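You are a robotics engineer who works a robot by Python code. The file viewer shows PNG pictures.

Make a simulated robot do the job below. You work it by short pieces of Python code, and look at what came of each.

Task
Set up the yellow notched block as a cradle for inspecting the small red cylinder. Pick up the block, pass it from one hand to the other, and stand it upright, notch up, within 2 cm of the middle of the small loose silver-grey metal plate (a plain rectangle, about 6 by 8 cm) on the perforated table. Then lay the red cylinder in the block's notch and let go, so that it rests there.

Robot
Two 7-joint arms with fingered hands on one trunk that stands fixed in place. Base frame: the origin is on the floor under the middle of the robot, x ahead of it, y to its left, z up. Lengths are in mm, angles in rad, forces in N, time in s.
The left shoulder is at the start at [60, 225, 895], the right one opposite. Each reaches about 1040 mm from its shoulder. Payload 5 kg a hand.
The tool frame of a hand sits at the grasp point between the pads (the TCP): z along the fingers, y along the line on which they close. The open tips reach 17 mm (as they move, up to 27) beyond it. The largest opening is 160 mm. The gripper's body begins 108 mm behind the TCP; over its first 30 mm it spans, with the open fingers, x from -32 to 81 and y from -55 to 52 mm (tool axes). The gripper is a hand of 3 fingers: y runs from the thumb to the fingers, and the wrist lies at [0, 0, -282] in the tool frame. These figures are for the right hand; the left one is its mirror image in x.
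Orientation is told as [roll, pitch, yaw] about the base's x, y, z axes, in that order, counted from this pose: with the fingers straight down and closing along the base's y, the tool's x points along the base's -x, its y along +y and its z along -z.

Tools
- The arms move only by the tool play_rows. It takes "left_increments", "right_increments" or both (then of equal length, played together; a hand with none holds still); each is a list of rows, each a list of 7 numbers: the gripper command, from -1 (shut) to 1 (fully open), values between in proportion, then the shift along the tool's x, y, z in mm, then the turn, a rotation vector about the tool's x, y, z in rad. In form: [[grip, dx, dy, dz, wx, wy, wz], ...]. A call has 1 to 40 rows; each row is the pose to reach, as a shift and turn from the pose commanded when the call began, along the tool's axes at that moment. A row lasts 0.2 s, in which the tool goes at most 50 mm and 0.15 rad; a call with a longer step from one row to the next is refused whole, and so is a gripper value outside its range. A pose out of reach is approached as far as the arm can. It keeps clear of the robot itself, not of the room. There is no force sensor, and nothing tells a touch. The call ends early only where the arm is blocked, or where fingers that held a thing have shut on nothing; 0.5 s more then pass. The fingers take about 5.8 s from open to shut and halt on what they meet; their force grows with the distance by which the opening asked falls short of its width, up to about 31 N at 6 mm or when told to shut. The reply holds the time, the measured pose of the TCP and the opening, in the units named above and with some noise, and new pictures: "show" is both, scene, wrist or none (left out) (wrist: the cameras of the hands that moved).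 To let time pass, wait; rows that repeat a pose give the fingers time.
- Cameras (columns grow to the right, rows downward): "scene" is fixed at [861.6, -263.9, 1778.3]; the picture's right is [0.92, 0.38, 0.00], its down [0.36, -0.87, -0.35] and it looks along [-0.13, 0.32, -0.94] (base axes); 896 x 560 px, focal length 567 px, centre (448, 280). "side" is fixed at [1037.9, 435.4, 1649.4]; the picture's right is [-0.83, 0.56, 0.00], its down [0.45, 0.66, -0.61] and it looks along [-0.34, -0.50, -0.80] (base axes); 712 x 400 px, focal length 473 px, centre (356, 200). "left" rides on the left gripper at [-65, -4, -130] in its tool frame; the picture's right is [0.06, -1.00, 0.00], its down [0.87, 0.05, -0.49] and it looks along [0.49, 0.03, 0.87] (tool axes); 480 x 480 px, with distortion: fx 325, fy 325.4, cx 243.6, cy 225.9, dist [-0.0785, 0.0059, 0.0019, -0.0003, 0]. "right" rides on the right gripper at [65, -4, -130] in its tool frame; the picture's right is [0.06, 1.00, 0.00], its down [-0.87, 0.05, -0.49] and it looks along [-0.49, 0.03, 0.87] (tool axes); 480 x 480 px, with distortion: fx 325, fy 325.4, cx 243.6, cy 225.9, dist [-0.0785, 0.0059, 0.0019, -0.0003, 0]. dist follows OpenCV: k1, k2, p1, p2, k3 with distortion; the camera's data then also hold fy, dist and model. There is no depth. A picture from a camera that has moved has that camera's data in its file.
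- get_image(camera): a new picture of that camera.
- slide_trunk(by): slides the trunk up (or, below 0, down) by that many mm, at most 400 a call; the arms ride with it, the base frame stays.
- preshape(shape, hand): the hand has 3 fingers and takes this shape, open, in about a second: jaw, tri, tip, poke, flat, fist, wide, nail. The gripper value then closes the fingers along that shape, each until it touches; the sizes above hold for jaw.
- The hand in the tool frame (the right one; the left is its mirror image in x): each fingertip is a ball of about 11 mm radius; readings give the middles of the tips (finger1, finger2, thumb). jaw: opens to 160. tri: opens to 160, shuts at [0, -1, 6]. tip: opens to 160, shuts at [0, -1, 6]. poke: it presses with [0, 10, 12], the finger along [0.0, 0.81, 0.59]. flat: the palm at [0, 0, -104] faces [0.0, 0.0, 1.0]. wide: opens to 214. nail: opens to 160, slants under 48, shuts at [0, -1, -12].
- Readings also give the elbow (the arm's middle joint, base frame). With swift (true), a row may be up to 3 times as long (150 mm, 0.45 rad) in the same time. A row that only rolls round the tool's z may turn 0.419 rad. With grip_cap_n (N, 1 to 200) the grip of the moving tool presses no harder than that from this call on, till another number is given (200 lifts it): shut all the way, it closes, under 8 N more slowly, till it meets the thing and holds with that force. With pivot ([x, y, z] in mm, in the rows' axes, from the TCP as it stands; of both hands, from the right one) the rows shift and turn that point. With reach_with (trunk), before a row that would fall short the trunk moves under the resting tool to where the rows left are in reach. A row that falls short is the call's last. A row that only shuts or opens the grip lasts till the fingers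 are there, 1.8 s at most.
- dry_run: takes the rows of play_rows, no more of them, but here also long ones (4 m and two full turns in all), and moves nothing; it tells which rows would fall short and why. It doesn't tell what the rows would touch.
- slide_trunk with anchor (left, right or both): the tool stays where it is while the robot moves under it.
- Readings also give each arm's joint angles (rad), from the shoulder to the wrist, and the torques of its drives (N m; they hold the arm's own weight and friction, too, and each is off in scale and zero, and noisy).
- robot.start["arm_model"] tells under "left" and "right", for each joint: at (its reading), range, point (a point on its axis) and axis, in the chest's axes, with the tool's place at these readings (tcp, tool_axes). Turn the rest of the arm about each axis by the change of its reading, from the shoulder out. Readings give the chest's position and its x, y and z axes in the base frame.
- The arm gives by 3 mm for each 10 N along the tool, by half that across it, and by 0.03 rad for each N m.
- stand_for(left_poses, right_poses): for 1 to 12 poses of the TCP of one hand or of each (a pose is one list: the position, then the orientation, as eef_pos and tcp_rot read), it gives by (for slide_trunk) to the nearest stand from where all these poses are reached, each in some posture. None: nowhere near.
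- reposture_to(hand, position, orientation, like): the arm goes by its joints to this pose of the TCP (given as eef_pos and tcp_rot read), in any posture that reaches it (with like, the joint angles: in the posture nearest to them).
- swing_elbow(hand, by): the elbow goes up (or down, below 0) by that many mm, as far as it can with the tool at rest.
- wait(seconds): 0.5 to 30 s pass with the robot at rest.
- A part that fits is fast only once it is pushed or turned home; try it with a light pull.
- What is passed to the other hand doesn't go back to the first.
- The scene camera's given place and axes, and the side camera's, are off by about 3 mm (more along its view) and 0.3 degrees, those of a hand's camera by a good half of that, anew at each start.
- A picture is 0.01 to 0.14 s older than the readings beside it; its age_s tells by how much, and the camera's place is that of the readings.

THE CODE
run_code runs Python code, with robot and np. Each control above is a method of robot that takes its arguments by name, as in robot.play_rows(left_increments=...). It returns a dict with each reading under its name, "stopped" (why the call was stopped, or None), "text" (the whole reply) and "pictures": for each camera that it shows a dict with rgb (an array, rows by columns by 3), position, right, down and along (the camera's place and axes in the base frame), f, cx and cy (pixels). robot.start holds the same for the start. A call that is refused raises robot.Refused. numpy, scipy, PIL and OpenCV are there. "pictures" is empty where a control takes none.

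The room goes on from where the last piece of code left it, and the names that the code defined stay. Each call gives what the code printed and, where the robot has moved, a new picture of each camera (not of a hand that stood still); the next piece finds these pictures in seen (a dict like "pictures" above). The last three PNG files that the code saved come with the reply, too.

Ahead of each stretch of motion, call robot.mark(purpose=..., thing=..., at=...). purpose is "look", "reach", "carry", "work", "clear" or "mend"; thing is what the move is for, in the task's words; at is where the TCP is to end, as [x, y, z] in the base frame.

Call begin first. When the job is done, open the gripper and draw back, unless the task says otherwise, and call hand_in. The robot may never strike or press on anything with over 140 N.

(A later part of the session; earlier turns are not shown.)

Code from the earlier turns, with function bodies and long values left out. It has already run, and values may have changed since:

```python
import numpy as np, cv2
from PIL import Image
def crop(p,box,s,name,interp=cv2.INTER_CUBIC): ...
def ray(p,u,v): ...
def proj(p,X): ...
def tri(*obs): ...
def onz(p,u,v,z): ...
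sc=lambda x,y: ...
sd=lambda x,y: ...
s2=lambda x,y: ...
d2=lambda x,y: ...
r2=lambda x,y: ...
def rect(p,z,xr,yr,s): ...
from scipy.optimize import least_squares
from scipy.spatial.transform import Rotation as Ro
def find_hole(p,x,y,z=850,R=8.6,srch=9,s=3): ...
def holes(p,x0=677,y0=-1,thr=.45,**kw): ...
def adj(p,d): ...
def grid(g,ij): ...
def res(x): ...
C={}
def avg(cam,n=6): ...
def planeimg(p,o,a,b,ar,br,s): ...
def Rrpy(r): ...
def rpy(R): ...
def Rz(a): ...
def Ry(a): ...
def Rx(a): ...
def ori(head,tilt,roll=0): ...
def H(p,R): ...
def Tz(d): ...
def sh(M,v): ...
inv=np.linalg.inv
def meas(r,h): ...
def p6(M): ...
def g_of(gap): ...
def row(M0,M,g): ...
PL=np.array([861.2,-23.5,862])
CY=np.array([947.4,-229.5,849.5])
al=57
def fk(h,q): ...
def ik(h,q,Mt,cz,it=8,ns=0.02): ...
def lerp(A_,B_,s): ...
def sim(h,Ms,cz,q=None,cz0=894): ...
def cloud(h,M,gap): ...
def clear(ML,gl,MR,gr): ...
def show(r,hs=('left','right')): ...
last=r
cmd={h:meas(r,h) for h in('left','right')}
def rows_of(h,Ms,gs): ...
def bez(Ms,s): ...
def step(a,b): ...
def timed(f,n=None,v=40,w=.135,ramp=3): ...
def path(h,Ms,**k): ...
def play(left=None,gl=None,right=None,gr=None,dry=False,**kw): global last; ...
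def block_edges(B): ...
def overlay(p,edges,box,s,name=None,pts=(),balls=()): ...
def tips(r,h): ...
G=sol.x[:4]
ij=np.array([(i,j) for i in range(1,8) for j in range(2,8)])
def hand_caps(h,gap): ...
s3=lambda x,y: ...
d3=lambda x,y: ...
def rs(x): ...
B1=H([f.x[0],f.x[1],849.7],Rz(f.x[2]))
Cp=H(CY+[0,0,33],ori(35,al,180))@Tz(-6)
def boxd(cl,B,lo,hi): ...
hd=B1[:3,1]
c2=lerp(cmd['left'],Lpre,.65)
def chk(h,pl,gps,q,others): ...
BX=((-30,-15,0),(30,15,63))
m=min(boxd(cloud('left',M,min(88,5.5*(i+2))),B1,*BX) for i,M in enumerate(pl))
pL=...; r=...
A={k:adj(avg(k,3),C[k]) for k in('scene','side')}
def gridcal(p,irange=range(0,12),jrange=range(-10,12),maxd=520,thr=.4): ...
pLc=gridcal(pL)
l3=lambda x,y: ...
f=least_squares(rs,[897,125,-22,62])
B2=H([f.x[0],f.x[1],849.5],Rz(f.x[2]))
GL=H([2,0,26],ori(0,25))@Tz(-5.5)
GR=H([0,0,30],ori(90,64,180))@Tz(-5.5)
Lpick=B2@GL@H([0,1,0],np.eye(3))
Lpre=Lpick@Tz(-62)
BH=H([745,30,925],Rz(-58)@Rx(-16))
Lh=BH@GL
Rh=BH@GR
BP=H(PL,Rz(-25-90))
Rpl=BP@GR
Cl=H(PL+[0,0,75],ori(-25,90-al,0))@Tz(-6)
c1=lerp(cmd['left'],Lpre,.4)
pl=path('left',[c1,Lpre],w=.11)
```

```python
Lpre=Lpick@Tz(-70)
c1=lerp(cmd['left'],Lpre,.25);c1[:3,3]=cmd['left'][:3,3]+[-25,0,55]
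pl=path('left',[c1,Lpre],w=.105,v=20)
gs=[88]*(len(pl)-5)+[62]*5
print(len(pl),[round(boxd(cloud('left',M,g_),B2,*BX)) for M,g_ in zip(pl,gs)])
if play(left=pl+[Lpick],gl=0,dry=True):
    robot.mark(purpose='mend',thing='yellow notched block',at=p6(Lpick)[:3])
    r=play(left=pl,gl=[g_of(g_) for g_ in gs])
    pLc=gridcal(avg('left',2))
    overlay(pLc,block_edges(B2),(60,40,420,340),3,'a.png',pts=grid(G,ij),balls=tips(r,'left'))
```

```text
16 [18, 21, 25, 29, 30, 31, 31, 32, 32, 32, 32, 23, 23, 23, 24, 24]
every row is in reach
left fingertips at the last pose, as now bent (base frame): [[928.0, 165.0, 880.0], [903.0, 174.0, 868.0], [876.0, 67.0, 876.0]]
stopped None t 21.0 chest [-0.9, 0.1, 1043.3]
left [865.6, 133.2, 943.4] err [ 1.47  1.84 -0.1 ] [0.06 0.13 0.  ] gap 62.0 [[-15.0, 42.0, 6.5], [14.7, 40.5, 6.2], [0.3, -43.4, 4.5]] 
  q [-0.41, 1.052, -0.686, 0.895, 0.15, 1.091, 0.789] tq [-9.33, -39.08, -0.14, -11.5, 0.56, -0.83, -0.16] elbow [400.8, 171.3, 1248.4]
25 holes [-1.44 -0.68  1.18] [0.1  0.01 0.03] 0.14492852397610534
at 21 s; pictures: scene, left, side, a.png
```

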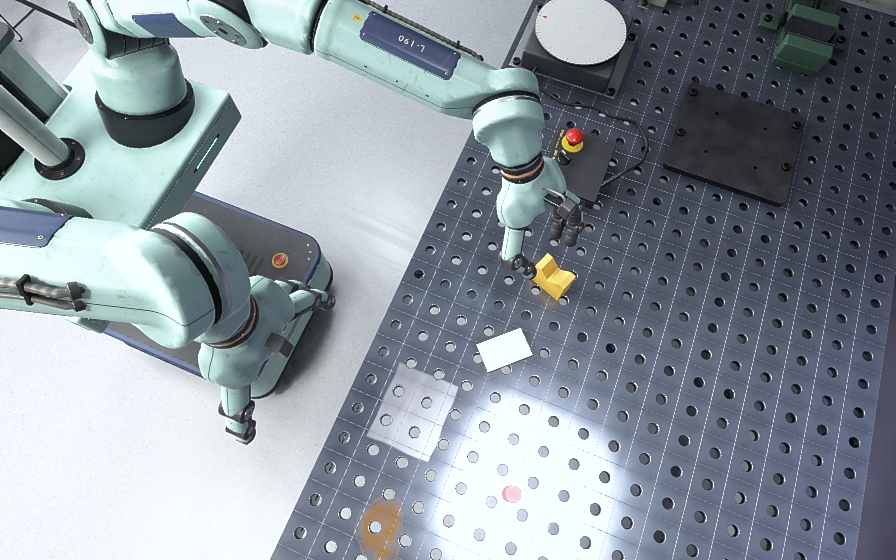

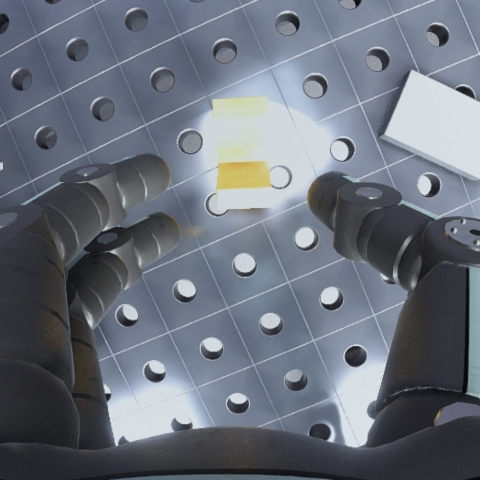

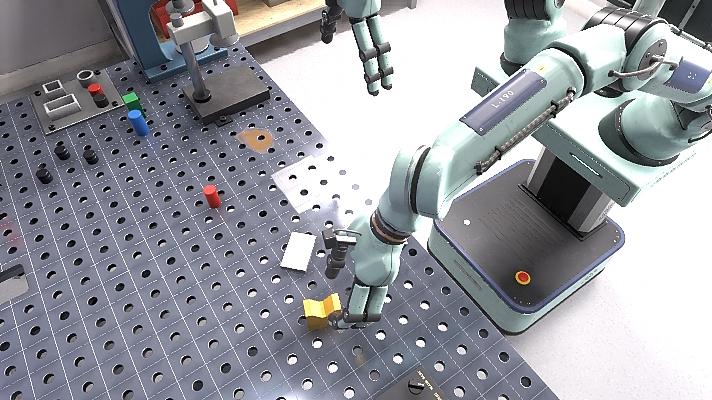

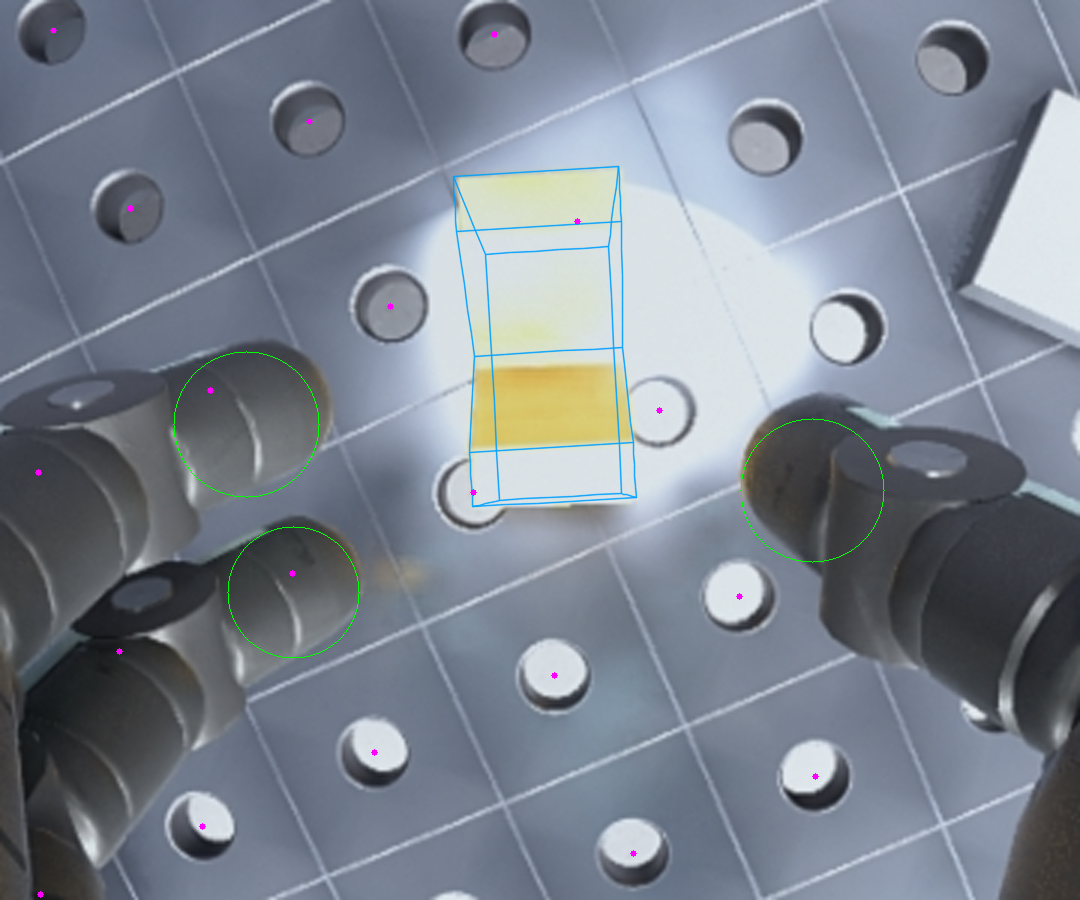

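```python
cmd['left']=lerp(cmd['left'],meas(r,'left'),.25)
pl=path('left',[Lpick],v=16,ramp=2)
robot.mark(purpose='reach',thing='yellow notched block',at=p6(Lpick)[:3])
r=play(left=pl+[Lpick],gl=[g_of(48)]*len(pl)+[-1],grip_cap_n=7.5)
print([ (inv(B2)@np.r_[t,1])[:3] for t in tips(r,'left')])
pLraw=avg('left',2);pLc=gridcal(pLraw)
overlay(pLc,block_edges(B2),(60,60,420,360),3,'a.png',pts=grid(G,ij),balls=tips(r,'left'))
```

```text
stopped None t 24.3 chest [-1.0, 0.0, 1043.3]
left [893.3, 118.8, 879.0] err [ 0.59 -1.88  1.36] [ 0.09 -0.04 -0.05] gap 26.8 [[-14.8, 23.0, 6.1], [14.3, 24.1, 6.2], [0.6, -24.8, 3.9]] 
  q [-0.34, 1.197, -0.658, 0.756, 0.176, 1.065, 0.82] tq [-9.68, -42.17, -0.2, -11.87, 0.5, -0.82, -0.12] elbow [432.6, 167.8, 1191.1]
[array([15.71, 22.13, 30.2 ]), array([-10.62,  23.2 ,  17.79]), array([  0.83, -25.68,  25.76])]
11 holes [-2.21 -1.69  0.86] [0.01 0.19 0.1 ] 0.18694512564542265
at 24 s; pictures: scene, left, side, a.png
```

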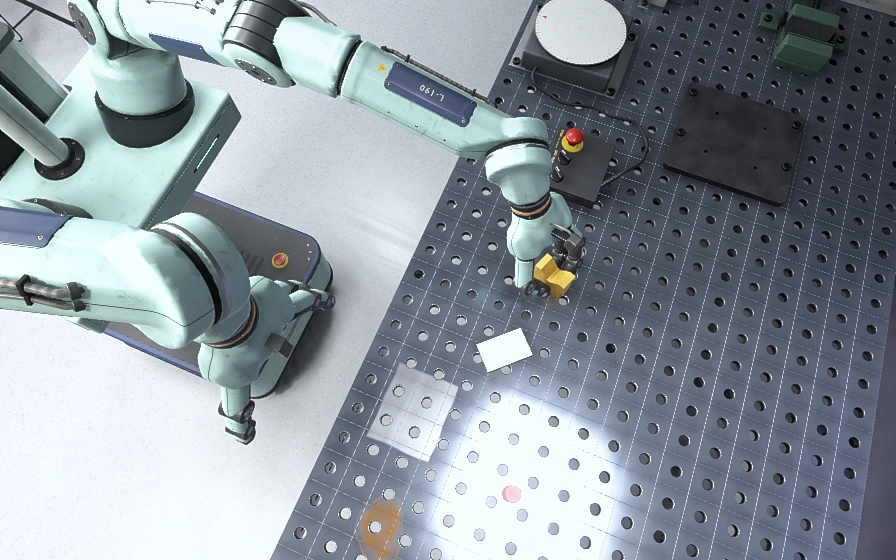

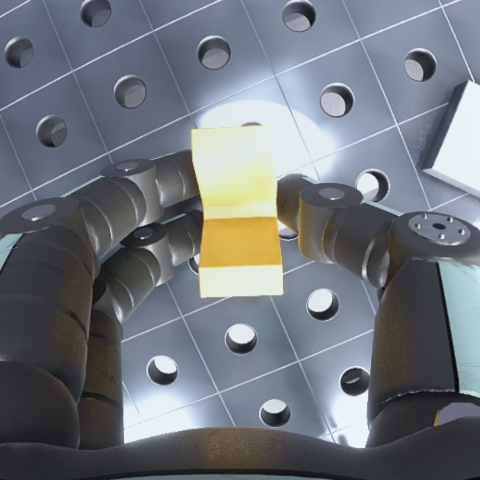

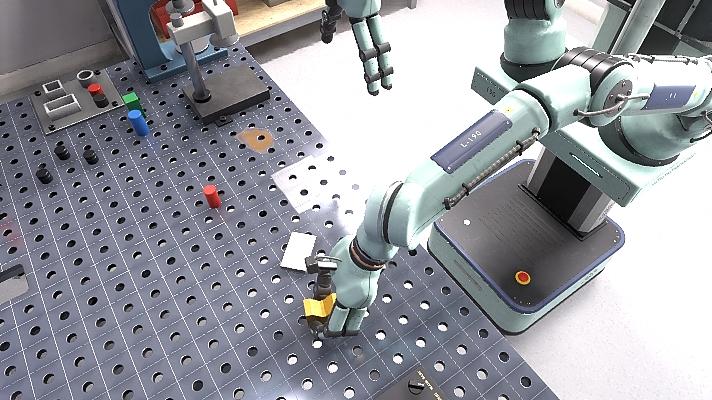

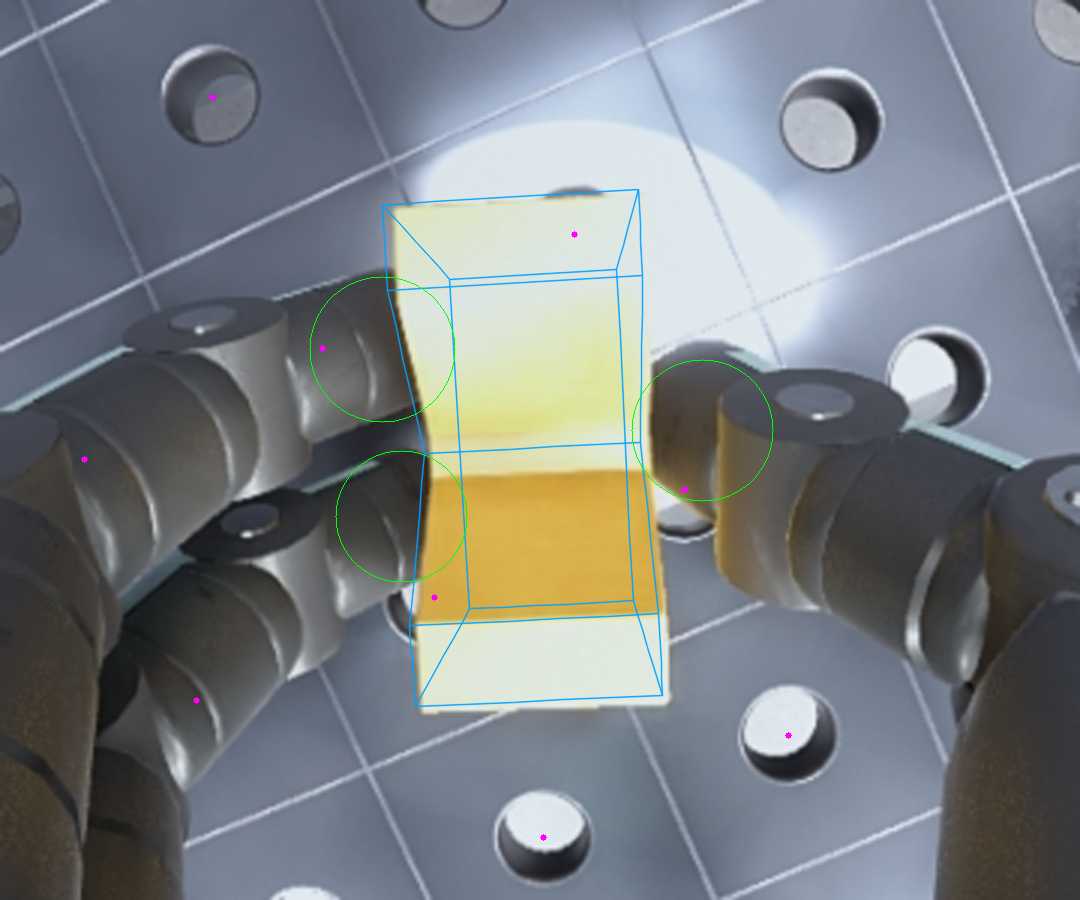

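```python
Lgr=cmd['left'].copy()
GLm=inv(sh(B2,B2[:3,1]*-0.8))@lerp(cmd['left'],meas(r,'left'),.35)
print(GLm)
HD=43.3
BH=H([848,40,922],Rz(HD-90))
GR=H([0,0,30],ori(90,65,180))@H([0,1,-5.3],np.eye(3))
Lh=BH@GLm;Rh=BH@GR;Rpre=Rh@Tz(-75)
BP=H(PL,Rz(HD-90));Rpl=BP@GR
al=62
Cp=H(CY+[0,0,33],ori(25,al,180))@Tz(-6)
Cl=H(PL+[0,0,75],ori(HD,90-al,0))@Tz(-6)
c1=lerp(cmd['right'],Rpre,.6);c1[:3,3]=(Rpre@Tz(-110))[:3,3]
pr=path('right',[c1,Rpre],w=.14)
pl=path('left',[sh(cmd['left'],[-12,0,60]),Lh],n=15);pl+= [Lh]*(len(pr)-len(pl))
print(len(pr),[clear(a,27,b,max(88,160-5.5*i))[0] for i,(a,b) in enumerate(zip(pl,pr))])
print([clear(Lh,27,Rh@Tz(-d),88)[0] for d in range(0,80,10)],clear(Lh,27,Rh,57),[clear(Lh@Tz(-d),48,Rh,57)[0] for d in range(0,80,10)])
q=chk('right',pr+[Rh],[120]*40,np.array(last['right_joint angles']),[(BH,*BX)])
chk('left',pl[:15:2],[27]*40,np.array(last['left_joint angles']),[])
mid=H([890,-130,985],ori(35,45,90))
play(left=pl+[Lh,Lh,Lh@Tz(-70)],gl=-1,right=pr+[Rh@Tz(-30),Rh,Rh],gr=g_of(88),dry=True)
```

```text
[[-0.91 -0.    0.42 -0.31]
 [-0.    1.   -0.    1.14]
 [-0.42 -0.   -0.91 30.47]
 [ 0.    0.    0.    1.  ]]
21 [np.float64(237.1), np.float64(230.2), np.float64(218.1), np.float64(204.1), np.float64(190.7), np.float64(174.5), np.float64(158.0), np.float64(141.8), np.float64(126.5), np.float64(113.3), np.float64(97.3), np.float64(82.4), np.float64(69.8), np.float64(60.4), np.float64(54.8), np.float64(51.8), np.float64(43.2), np.float64(27.6), np.float64(17.5), np.float64(13.7), np.float64(12.8)]
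[np.float64(12.2), np.float64(17.2), np.float64(22.4), np.float64(21.0), np.float64(18.6), np.float64(17.0), np.float64(14.9), np.float64(13.1)] (np.float64(9.3), 3, 0) [np.float64(5.8), np.float64(6.8), np.float64(10.4), np.float64(13.9), np.float64(17.1), np.float64(19.6), np.float64(22.7), np.float64(27.0)]
[ 615. -199. 1094.] [267] tab 227 [-0.24  0.48  0.    1.3  -0.87  1.75 -1.8 ] 0.0
[ 620. -194. 1091.] [258] tab 221 [-0.22  0.5   0.    1.27 -0.84  1.76 -1.76] 0.0
[ 628. -184. 1086.] [243] tab 212 [-0.2   0.53  0.    1.23 -0.78  1.77 -1.7 ] 0.0
[ 639. -173. 1081.] [225] tab 202 [-0.17  0.56  0.01  1.19 -0.7   1.76 -1.62] 0.0
[ 649. -162. 1075.] [209] tab 192 [-0.14  0.59  0.01  1.17 -0.62  1.74 -1.53] 0.0
[ 659. -151. 1069.] [193] tab 182 [-0.12  0.61  0.02  1.15 -0.53  1.7  -1.43] 0.0
[ 669. -140. 1063.] [179] tab 174 [-0.09  0.62  0.02  1.16 -0.43  1.65 -1.32] 0.0
[ 679. -129. 1057.] [165] tab 166 [-0.07  0.63  0.03  1.17 -0.33  1.58 -1.21] 0.0
[ 689. -118. 1051.] [151] tab 158 [-0.05  0.64  0.03  1.2  -0.23  1.49 -1.11] 0.0
[ 700. -107. 1045.] [139] tab 152 [-0.03  0.64  0.04  1.24 -0.12  1.4  -1.01] 0.0
[ 710.  -97. 1039.] [127] tab 146 [-0.01  0.64  0.04  1.29 -0.    1.29 -0.91] 0.0
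[ 720.  -86. 1033.] [116] tab 141 [ 0.    0.64  0.05  1.34  0.12  1.17 -0.83] 0.0
[ 730.  -76. 1027.] [106] tab 137 [ 0.02  0.63  0.06  1.4   0.24  1.05 -0.75] 0.0
[ 740.  -65. 1021.] [95] tab 133 [ 0.03  0.64  0.07  1.46  0.37  0.93 -0.68] 0.0
[ 750.  -55. 1014.] [85] tab 130 [ 0.04  0.64  0.1   1.51  0.51  0.8  -0.64] 0.0
[ 760.  -45. 1008.] [75] tab 127 [ 0.06  0.65  0.14  1.57  0.67  0.66 -0.61] 0.0
[ 770.  -35. 1002.] [67] tab 126 [ 0.09  0.66  0.2   1.62  0.85  0.52 -0.61] 0.0
[781. -25. 996.] [60] tab 124 [ 0.16  0.69  0.32  1.66  1.07  0.36 -0.66] 0.0
[789. -17. 990.] [55] tab 116 [ 0.27  0.75  0.52  1.69  1.35  0.17 -0.83] 0.0
[794. -12. 987.] [52] tab 110 [ 0.24  0.75  0.48  1.71  1.83  0.17 -1.23] 0.0
[796. -11. 986.] [51] tab 108 [ 0.18  0.74  0.41  1.71  1.91  0.22 -1.28] 0.0
[845.  36. 954.] [30] tab 76 [ 0.11  0.92  0.42  1.5   1.89  0.15 -1.24] 0.0
[893. 121. 883.] [] tab 9 [-0.34  1.19 -0.66  0.75  0.17  1.07  0.82] 0.0
[889. 118. 900.] [] tab 26 [-0.35  1.17 -0.66  0.77  0.16  1.09  0.8 ] 0.0
[881. 107. 922.] [] tab 48 [-0.37  1.13 -0.64  0.78  0.14  1.13  0.74] 0.0
[872.  92. 935.] [] tab 62 [-0.38  1.11 -0.61  0.79  0.12  1.16  0.66] 0.0
[864.  76. 943.] [] tab 70 [-0.38  1.09 -0.58  0.78  0.1   1.19  0.57] 0.0
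[857.  60. 949.] [] tab 75 [-0.38  1.09 -0.54  0.77  0.09  1.23  0.49] 0.0
[851.  46. 952.] [] tab 78 [-0.37  1.1  -0.52  0.75  0.07  1.27  0.42] 0.0
[849.  41. 952.] [] tab 79 [-0.37  1.1  -0.51  0.74  0.06  1.28  0.39] 0.0
every row is in reach
left fingertips at the last pose, as now bent (base frame): [[856.0, 65.0, 1017.0], [838.0, 86.0, 1004.0], [811.0, 43.0, 1012.0]]
right fingertips at the last pose, as now bent (base frame): [[915.0, -21.0, 966.0], [905.0, -30.0, 938.0], [784.0, 106.0, 952.0]]
at 24 s; pictures: scene, side
```

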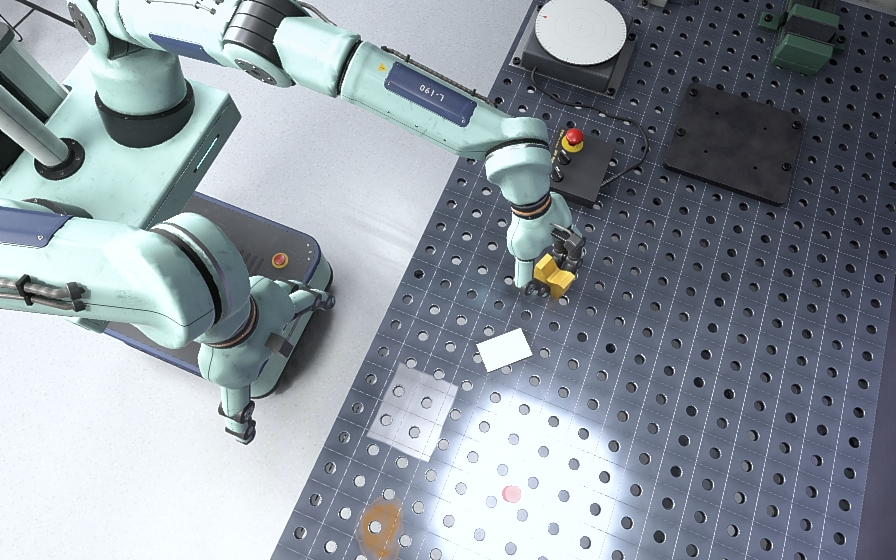

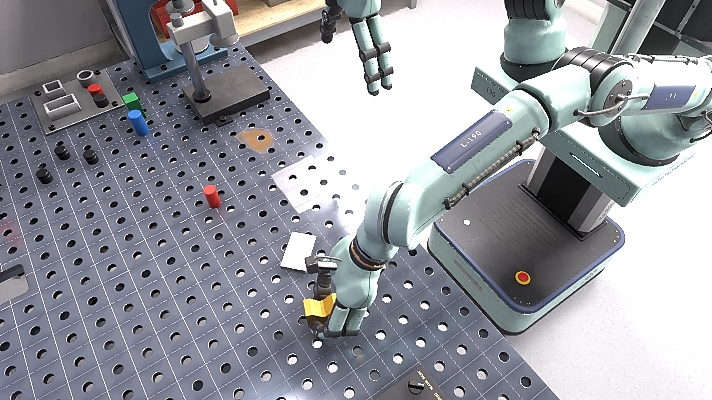

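```python
BH=H([826,18,924],Rz(-40)@Rx(-13))
Lh=BH@GLm;Rh=BH@GR;Rpre=Rh@Tz(-95)
c1=lerp(cmd['right'],Rpre,.7);c1[:3,3]=(Rpre@Tz(-90))[:3,3]
pr=path('right',[c1,Rpre],w=.135)
pl=path('left',[sh(cmd['left'],[-14,0,60]),Lh],n=15);pl+= [Lh]*(len(pr)-len(pl))
cs=[clear(a,27,b,max(88,160-5.5*i))[0] for i,(a,b) in enumerate(zip(pl,pr))];print(len(pr),np.array(cs))
q=chk('right',pr[1::2]+[Rh],[120]*40,np.array(last['right_joint angles']),[(BH,*BX)])
if min(cs)>12 and play(left=pl+[Lh,Lh,Lh@Tz(-60)],gl=-1,right=pr+[Rh@Tz(-30),Rh,Rh],gr=g_of(88),dry=True):
    robot.mark(purpose='carry',thing='yellow notched block',at=p6(Lh)[:3])
    r=play(left=pl,gl=-1,right=pr,gr=g_of(88))
```

```text
21 [237.4 231.6 221.6 210.5 200.5 187.9 172.3 157.4 143.5 127.4 110.5  95.1  82.3  72.9  67.1  63.3  59.2  41.4  27.6  20.2  18. ]
[ 620. -195. 1094.] [240] tab 225 [-0.23  0.49 -0.    1.27 -0.85  1.77 -1.77] 0.0
[ 637. -179. 1090.] [214] tab 214 [-0.2   0.56 -0.01  1.17 -0.75  1.81 -1.63] 0.0
[ 656. -162. 1085.] [191] tab 203 [-0.16  0.61 -0.01  1.1  -0.62  1.8  -1.44] 0.0
[ 675. -144. 1079.] [169] tab 194 [-0.13  0.64 -0.02  1.08 -0.48  1.73 -1.23] 0.0
[ 694. -127. 1072.] [150] tab 185 [-0.1   0.65 -0.02  1.11 -0.31  1.61 -1.  ] 0.0
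[ 713. -109. 1064.] [132] tab 178 [-0.09  0.64 -0.03  1.18 -0.13  1.43 -0.76] 0.0
[ 731.  -90. 1055.] [114] tab 172 [-0.09  0.63 -0.04  1.27  0.06  1.22 -0.54] 0.0
[ 750.  -72. 1043.] [97] tab 165 [-0.1   0.62 -0.05  1.37  0.25  0.99 -0.33] 0.0
[ 767.  -53. 1029.] [80] tab 157 [-0.12  0.62 -0.05  1.48  0.46  0.74 -0.15] 0.0
[ 779.  -40. 1017.] [69] tab 140 [-0.14  0.63 -0.04  1.54  0.61  0.57 -0.05] 0.0
[828.  19. 956.] [30] tab 79 [-0.18  0.85 -0.03  1.36  0.66  0.49 -0.01] 0.0
every row is in reach
left fingertips at the last pose, as now bent (base frame): [[846.0, 56.0, 1002.0], [824.0, 72.0, 989.0], [804.0, 28.0, 1008.0]]
right fingertips at the last pose, as now bent (base frame): [[905.0, -28.0, 965.0], [894.0, -42.0, 941.0], [759.0, 81.0, 954.0]]
stopped None t 29.0 chest [-1.1, 0.0, 1043.3]
left [829.6, 23.6, 952.3] err [ 1.08 -1.07  1.05] [-0.1   0.1   0.02] gap 25.7 [[-14.8, 23.0, 6.1], [14.3, 24.1, 6.2], [-0.5, -25.0, 4.9]] 
  q [-0.33, 1.117, -0.482, 0.684, 0.122, 1.433, 0.482] tq [-9.63, -41.81, 1.98, -12.05, 0.99, -0.27, -0.14] elbow [422.7, 174.5, 1218.0]
right [778.8, -38.7, 1015.3] err [-0.66 -0.71 -1.37] [-0.02  0.25  0.11] gap 87.7 [[15.0, 54.3, 6.6], [-15.6, 54.5, 6.6], [-0.3, -55.7, 5.1]] 
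  q [-0.138, 0.63, -0.038, 1.553, 0.642, 0.546, -0.049] tq [-9.26, -27.53, 6.24, -7.97, 0.93, 0.05, -0.15] elbow [327.4, -296.9, 1339.3]
at 29 s; pictures: scene, right, left, side
```

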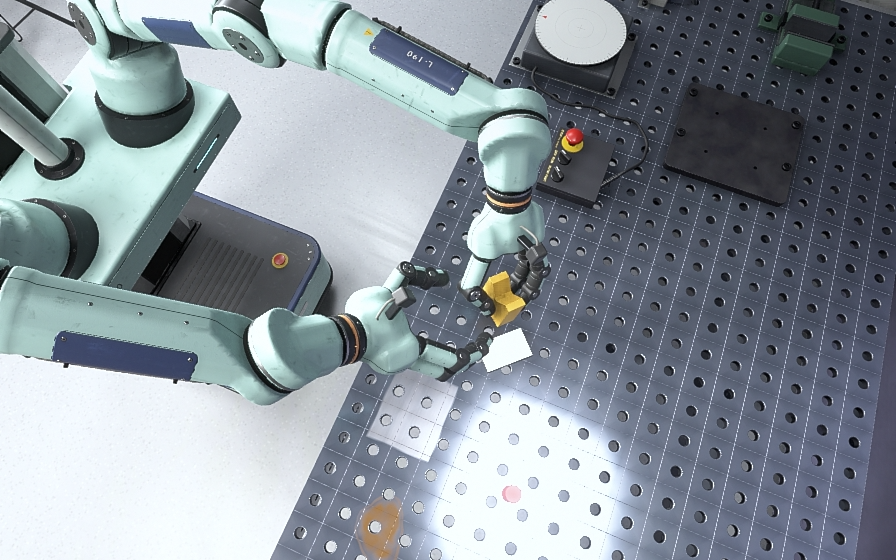

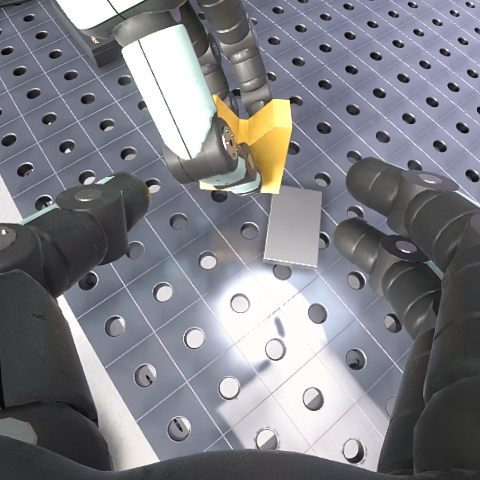

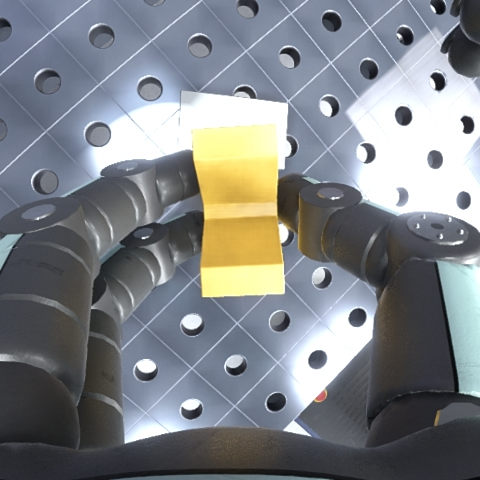

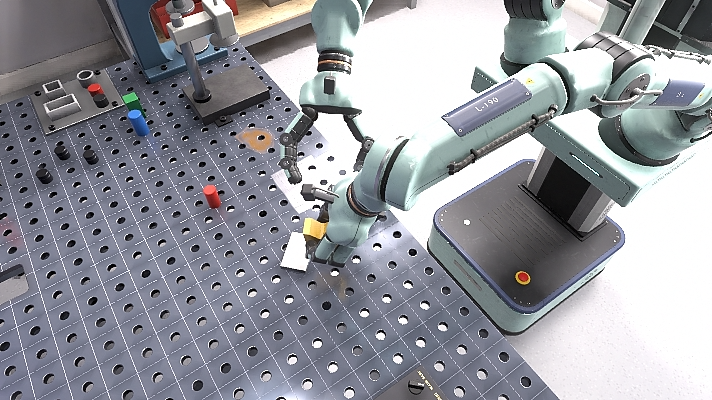

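```python
pRraw=avg('right',2);pRc=gridcal(pRraw);pLraw=avg('left',2);pLc=gridcal(pLraw)
ij=np.array([(i,j) for i in range(0,9) for j in range(-6,6)])
def camH(p): 
    R=np.stack([p['right'],p['down'],p['along']],1);return H(p['position'],Ro.from_matrix(R).as_matrix())
HE={'right':[inv(lerp(cmd['right'],meas(r,'right'),.5))@camH(pRc)]}
print(HE['right'][0])
overlay(pRc,block_edges(BH),(100,60,420,290),3.5,'a.png',balls=tips(r,'right')+tips(r,'left'))
overlay(pLc,block_edges(BH),(120,80,360,320),4,'b.png',balls=tips(r,'left'))
overlay(adj(seen['scene'],C['scene']),block_edges(BH),(400,230,570,390),6,'c.png',balls=tips(r,'right')+tips(r,'left'))
```

```text
53 holes [ 0.66  0.5  -1.38] [0.17 0.01 0.12] 0.19550310803511195
24 holes [-1.15 -0.7   0.93] [ 0.   -0.02 -0.04] 0.14933779732213281
[[   0.06   -0.87   -0.49   64.43]
 [   1.      0.05    0.03   -3.89]
 [   0.     -0.49    0.87 -129.03]
 [   0.      0.      0.      1.  ]]
at 29 s; pictures: a.png, b.png, c.png
```

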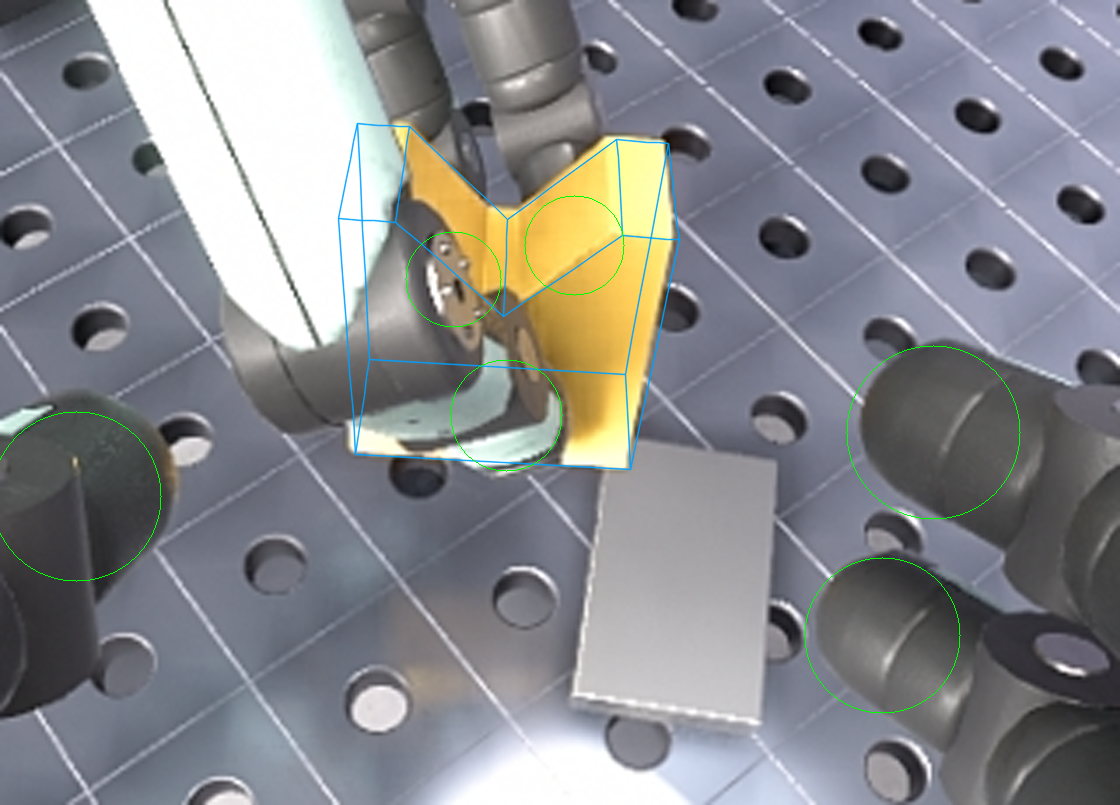

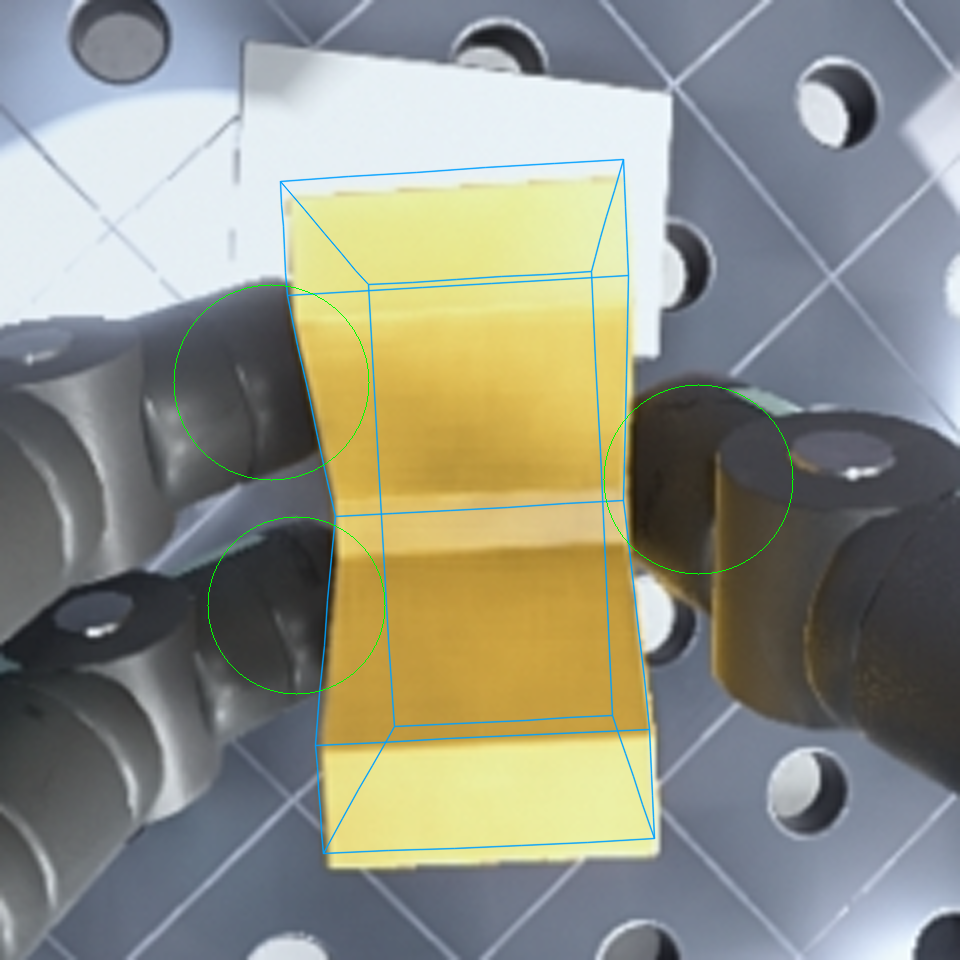

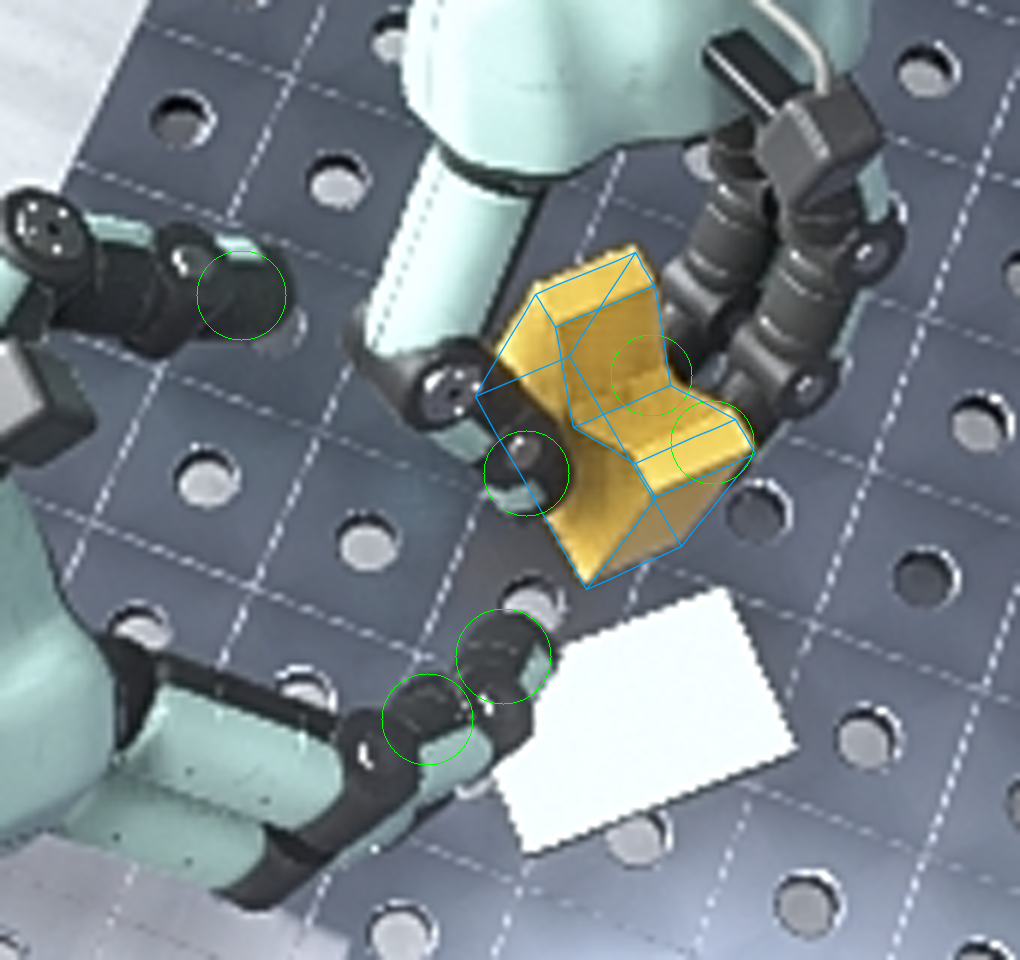

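```python
BH=BH@H([-1.3,-.4,0],np.eye(3))
cmd['right']=cmd['right']@H([.5,.5,-.3],np.eye(3))
Rh=BH@GR
pr=path('right',[Rh],v=18,ramp=2)
robot.mark(purpose='reach',thing='yellow notched block',at=p6(Rh)[:3])
r=play(right=pr+[Rh],gr=[g_of(88)]*(len(pr)-2)+[g_of(78)]*2+[-1],grip_cap_n=7.5)
print([ (inv(BH)@np.r_[t,1])[:3] for t in tips(r,'right')]);show(r,['left'])
pRc=gridcal(avg('right',2))
overlay(pRc,block_edges(BH),(60,40,440,340),3,'a.png',balls=tips(r,'right'))
overlay(adj(avg('scene',2),C['scene']),block_edges(BH),(420,230,570,380),6,'c.png',balls=tips(r,'right'))
```

```text
stopped None t 32.6 chest [-1.0, 0.0, 1043.3]
right [826.8, 19.5, 955.2] err [-1.41 -0.05  0.44] [0.02 0.14 0.07] gap 56.3 [[14.9, 37.3, 6.5], [-15.6, 38.9, 6.0], [-0.2, -40.7, 5.2]] 
  q [-0.171, 0.845, -0.023, 1.375, 0.67, 0.485, -0.021] tq [-9.85, -31.49, 5.27, -8.51, 0.85, -0.36, -0.12] elbow [382.3, -255.1, 1285.9]
[array([38.27,  7.16, 41.51]), array([39.83, -6.12, 14.05]), array([-39.75,  -0.36,  28.46])]
stopped None t 32.6 chest [-1.0, 0.0, 1043.3]
left [829.9, 23.2, 952.4] err [ 0.61 -1.21  1.19] [-0.1   0.1   0.02] gap 25.7 [[-14.8, 23.0, 6.1], [14.3, 24.1, 6.2], [-0.5, -25.0, 4.9]] 
  q [-0.33, 1.119, -0.482, 0.682, 0.122, 1.435, 0.482] tq [-8.89, -40.74, 0.9, -11.86, 0.65, -0.08, -0.04] elbow [422.7, 174.5, 1218.0]
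27 holes [ 1.91  1.35 -1.76] [0.09 0.15 0.07] 0.14098731105887907
at 33 s; pictures: scene, right, side, a.png, c.png
```

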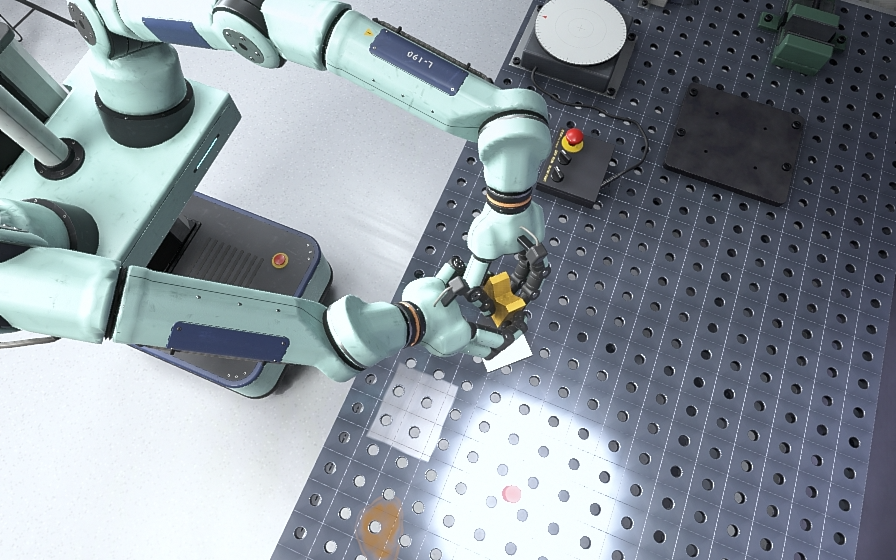

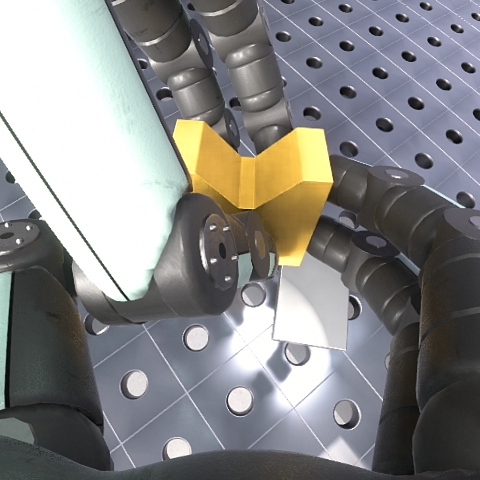

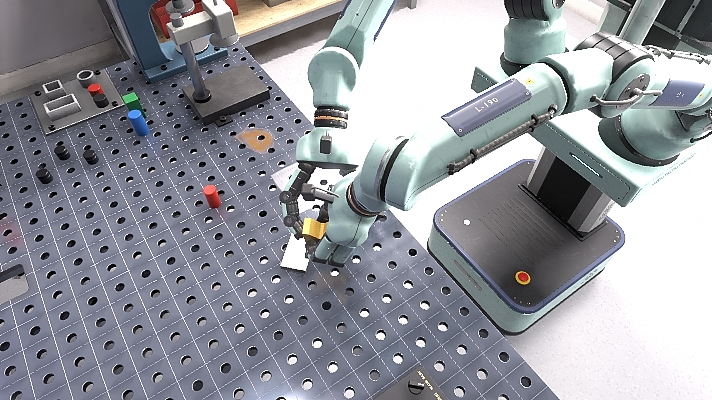

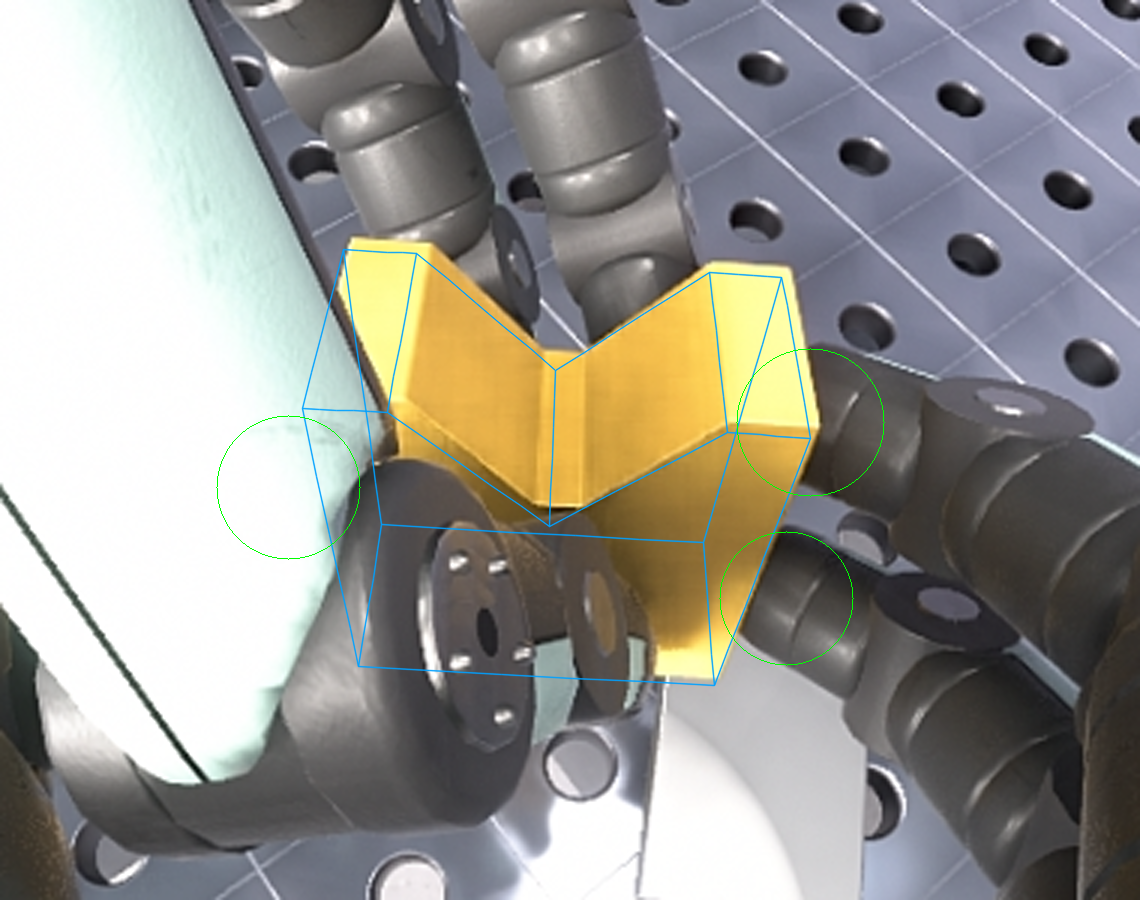

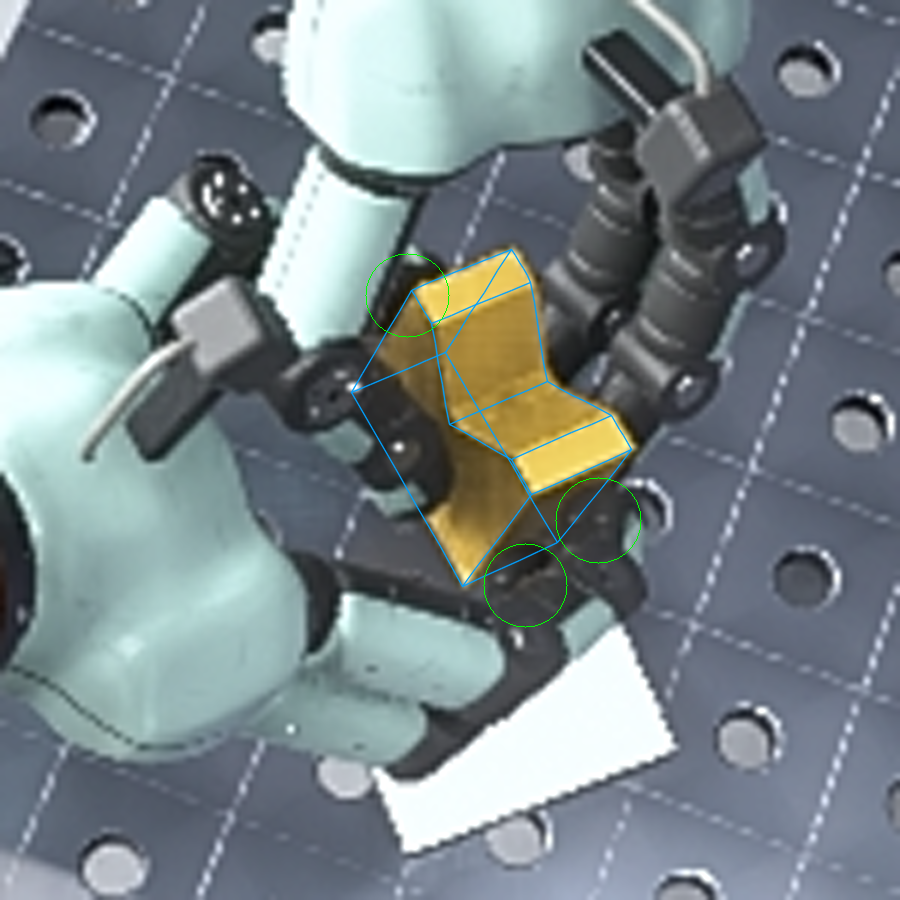

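```python
HE['right'].append(inv(lerp(cmd['right'],meas(r,'right'),.5))@camH(pRc))
L0=cmd['left'].copy();La=L0@Tz(-48)
Lpark=H([735,165,1060],L0[:3,:3])
cc=[La,L0@Tz(-88),Lpark]
pl=timed(lambda s: lerp(L0,La,s/.35) if s<.35 else bez(cc,(s-.35)/.65),v=28)
print([(clear(M,47,Rh,57)[0],round(boxd(cloud('left',M,47),BH,*BX))) for M in pl])
if play(left=[L0]+pl,gl=g_of(47),dry=True):
    robot.mark(purpose='clear',thing='yellow notched block',at=p6(Lpark)[:3])
    r=play(left=[L0]+pl,gl=g_of(47));show(r,['right'])
    pRc=gridcal(avg('right',2))
    overlay(pRc,block_edges(BH),(130,90,370,300),5,'a.png',balls=tips(r,'right'))
```

```text
[(np.float64(7.2), 8), (np.float64(10.4), 8), (np.float64(18.2), 8), (np.float64(22.3), 16), (np.float64(26.6), 33), (np.float64(36.3), 55), (np.float64(52.6), 77), (np.float64(72.8), 100), (np.float64(91.3), 121), (np.float64(102.8), 133), (np.float64(106.7), 137)]
every row is in reach
left fingertips at the last pose, as now bent (base frame): [[762.0, 171.0, 1056.0], [740.0, 187.0, 1043.0], [720.0, 143.0, 1061.0]]
stopped None t 36.5 chest [-1.0, 0.0, 1043.3]
left [735.7, 163.9, 1060.5] err [-1.3  -0.5   0.16] [-0.09  0.07 -0.08] gap 47.1 [[-15.5, 34.1, 6.7], [15.3, 33.4, 7.4], [0.1, -36.8, 5.4]] 
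  q [-0.335, 0.672, -0.515, 1.141, 0.028, 1.454, 0.302] tq [-8.07, -30.56, 2.44, -12.38, 0.93, 0.03, -0.14] elbow [325.9, 254.9, 1343.6]
stopped None t 36.5 chest [-1.0, 0.0, 1043.3]
right [827.2, 19.0, 955.2] err [-1.49  0.58  0.34] [0.02 0.14 0.07] gap 55.8 [[14.9, 37.3, 6.5], [-15.6, 38.9, 6.0], [-0.2, -40.7, 5.2]] 
  q [-0.171, 0.845, -0.024, 1.375, 0.668, 0.485, -0.021] tq [-11.11, -31.21, 5.96, -8.1, 0.83, 0.09, -0.16] elbow [381.1, -256.6, 1283.7]
43 holes [ 1.67  1.03 -2.21] [0.11 0.07 0.1 ] 0.1463409965657263
at 37 s; pictures: scene, left, side, a.png
```

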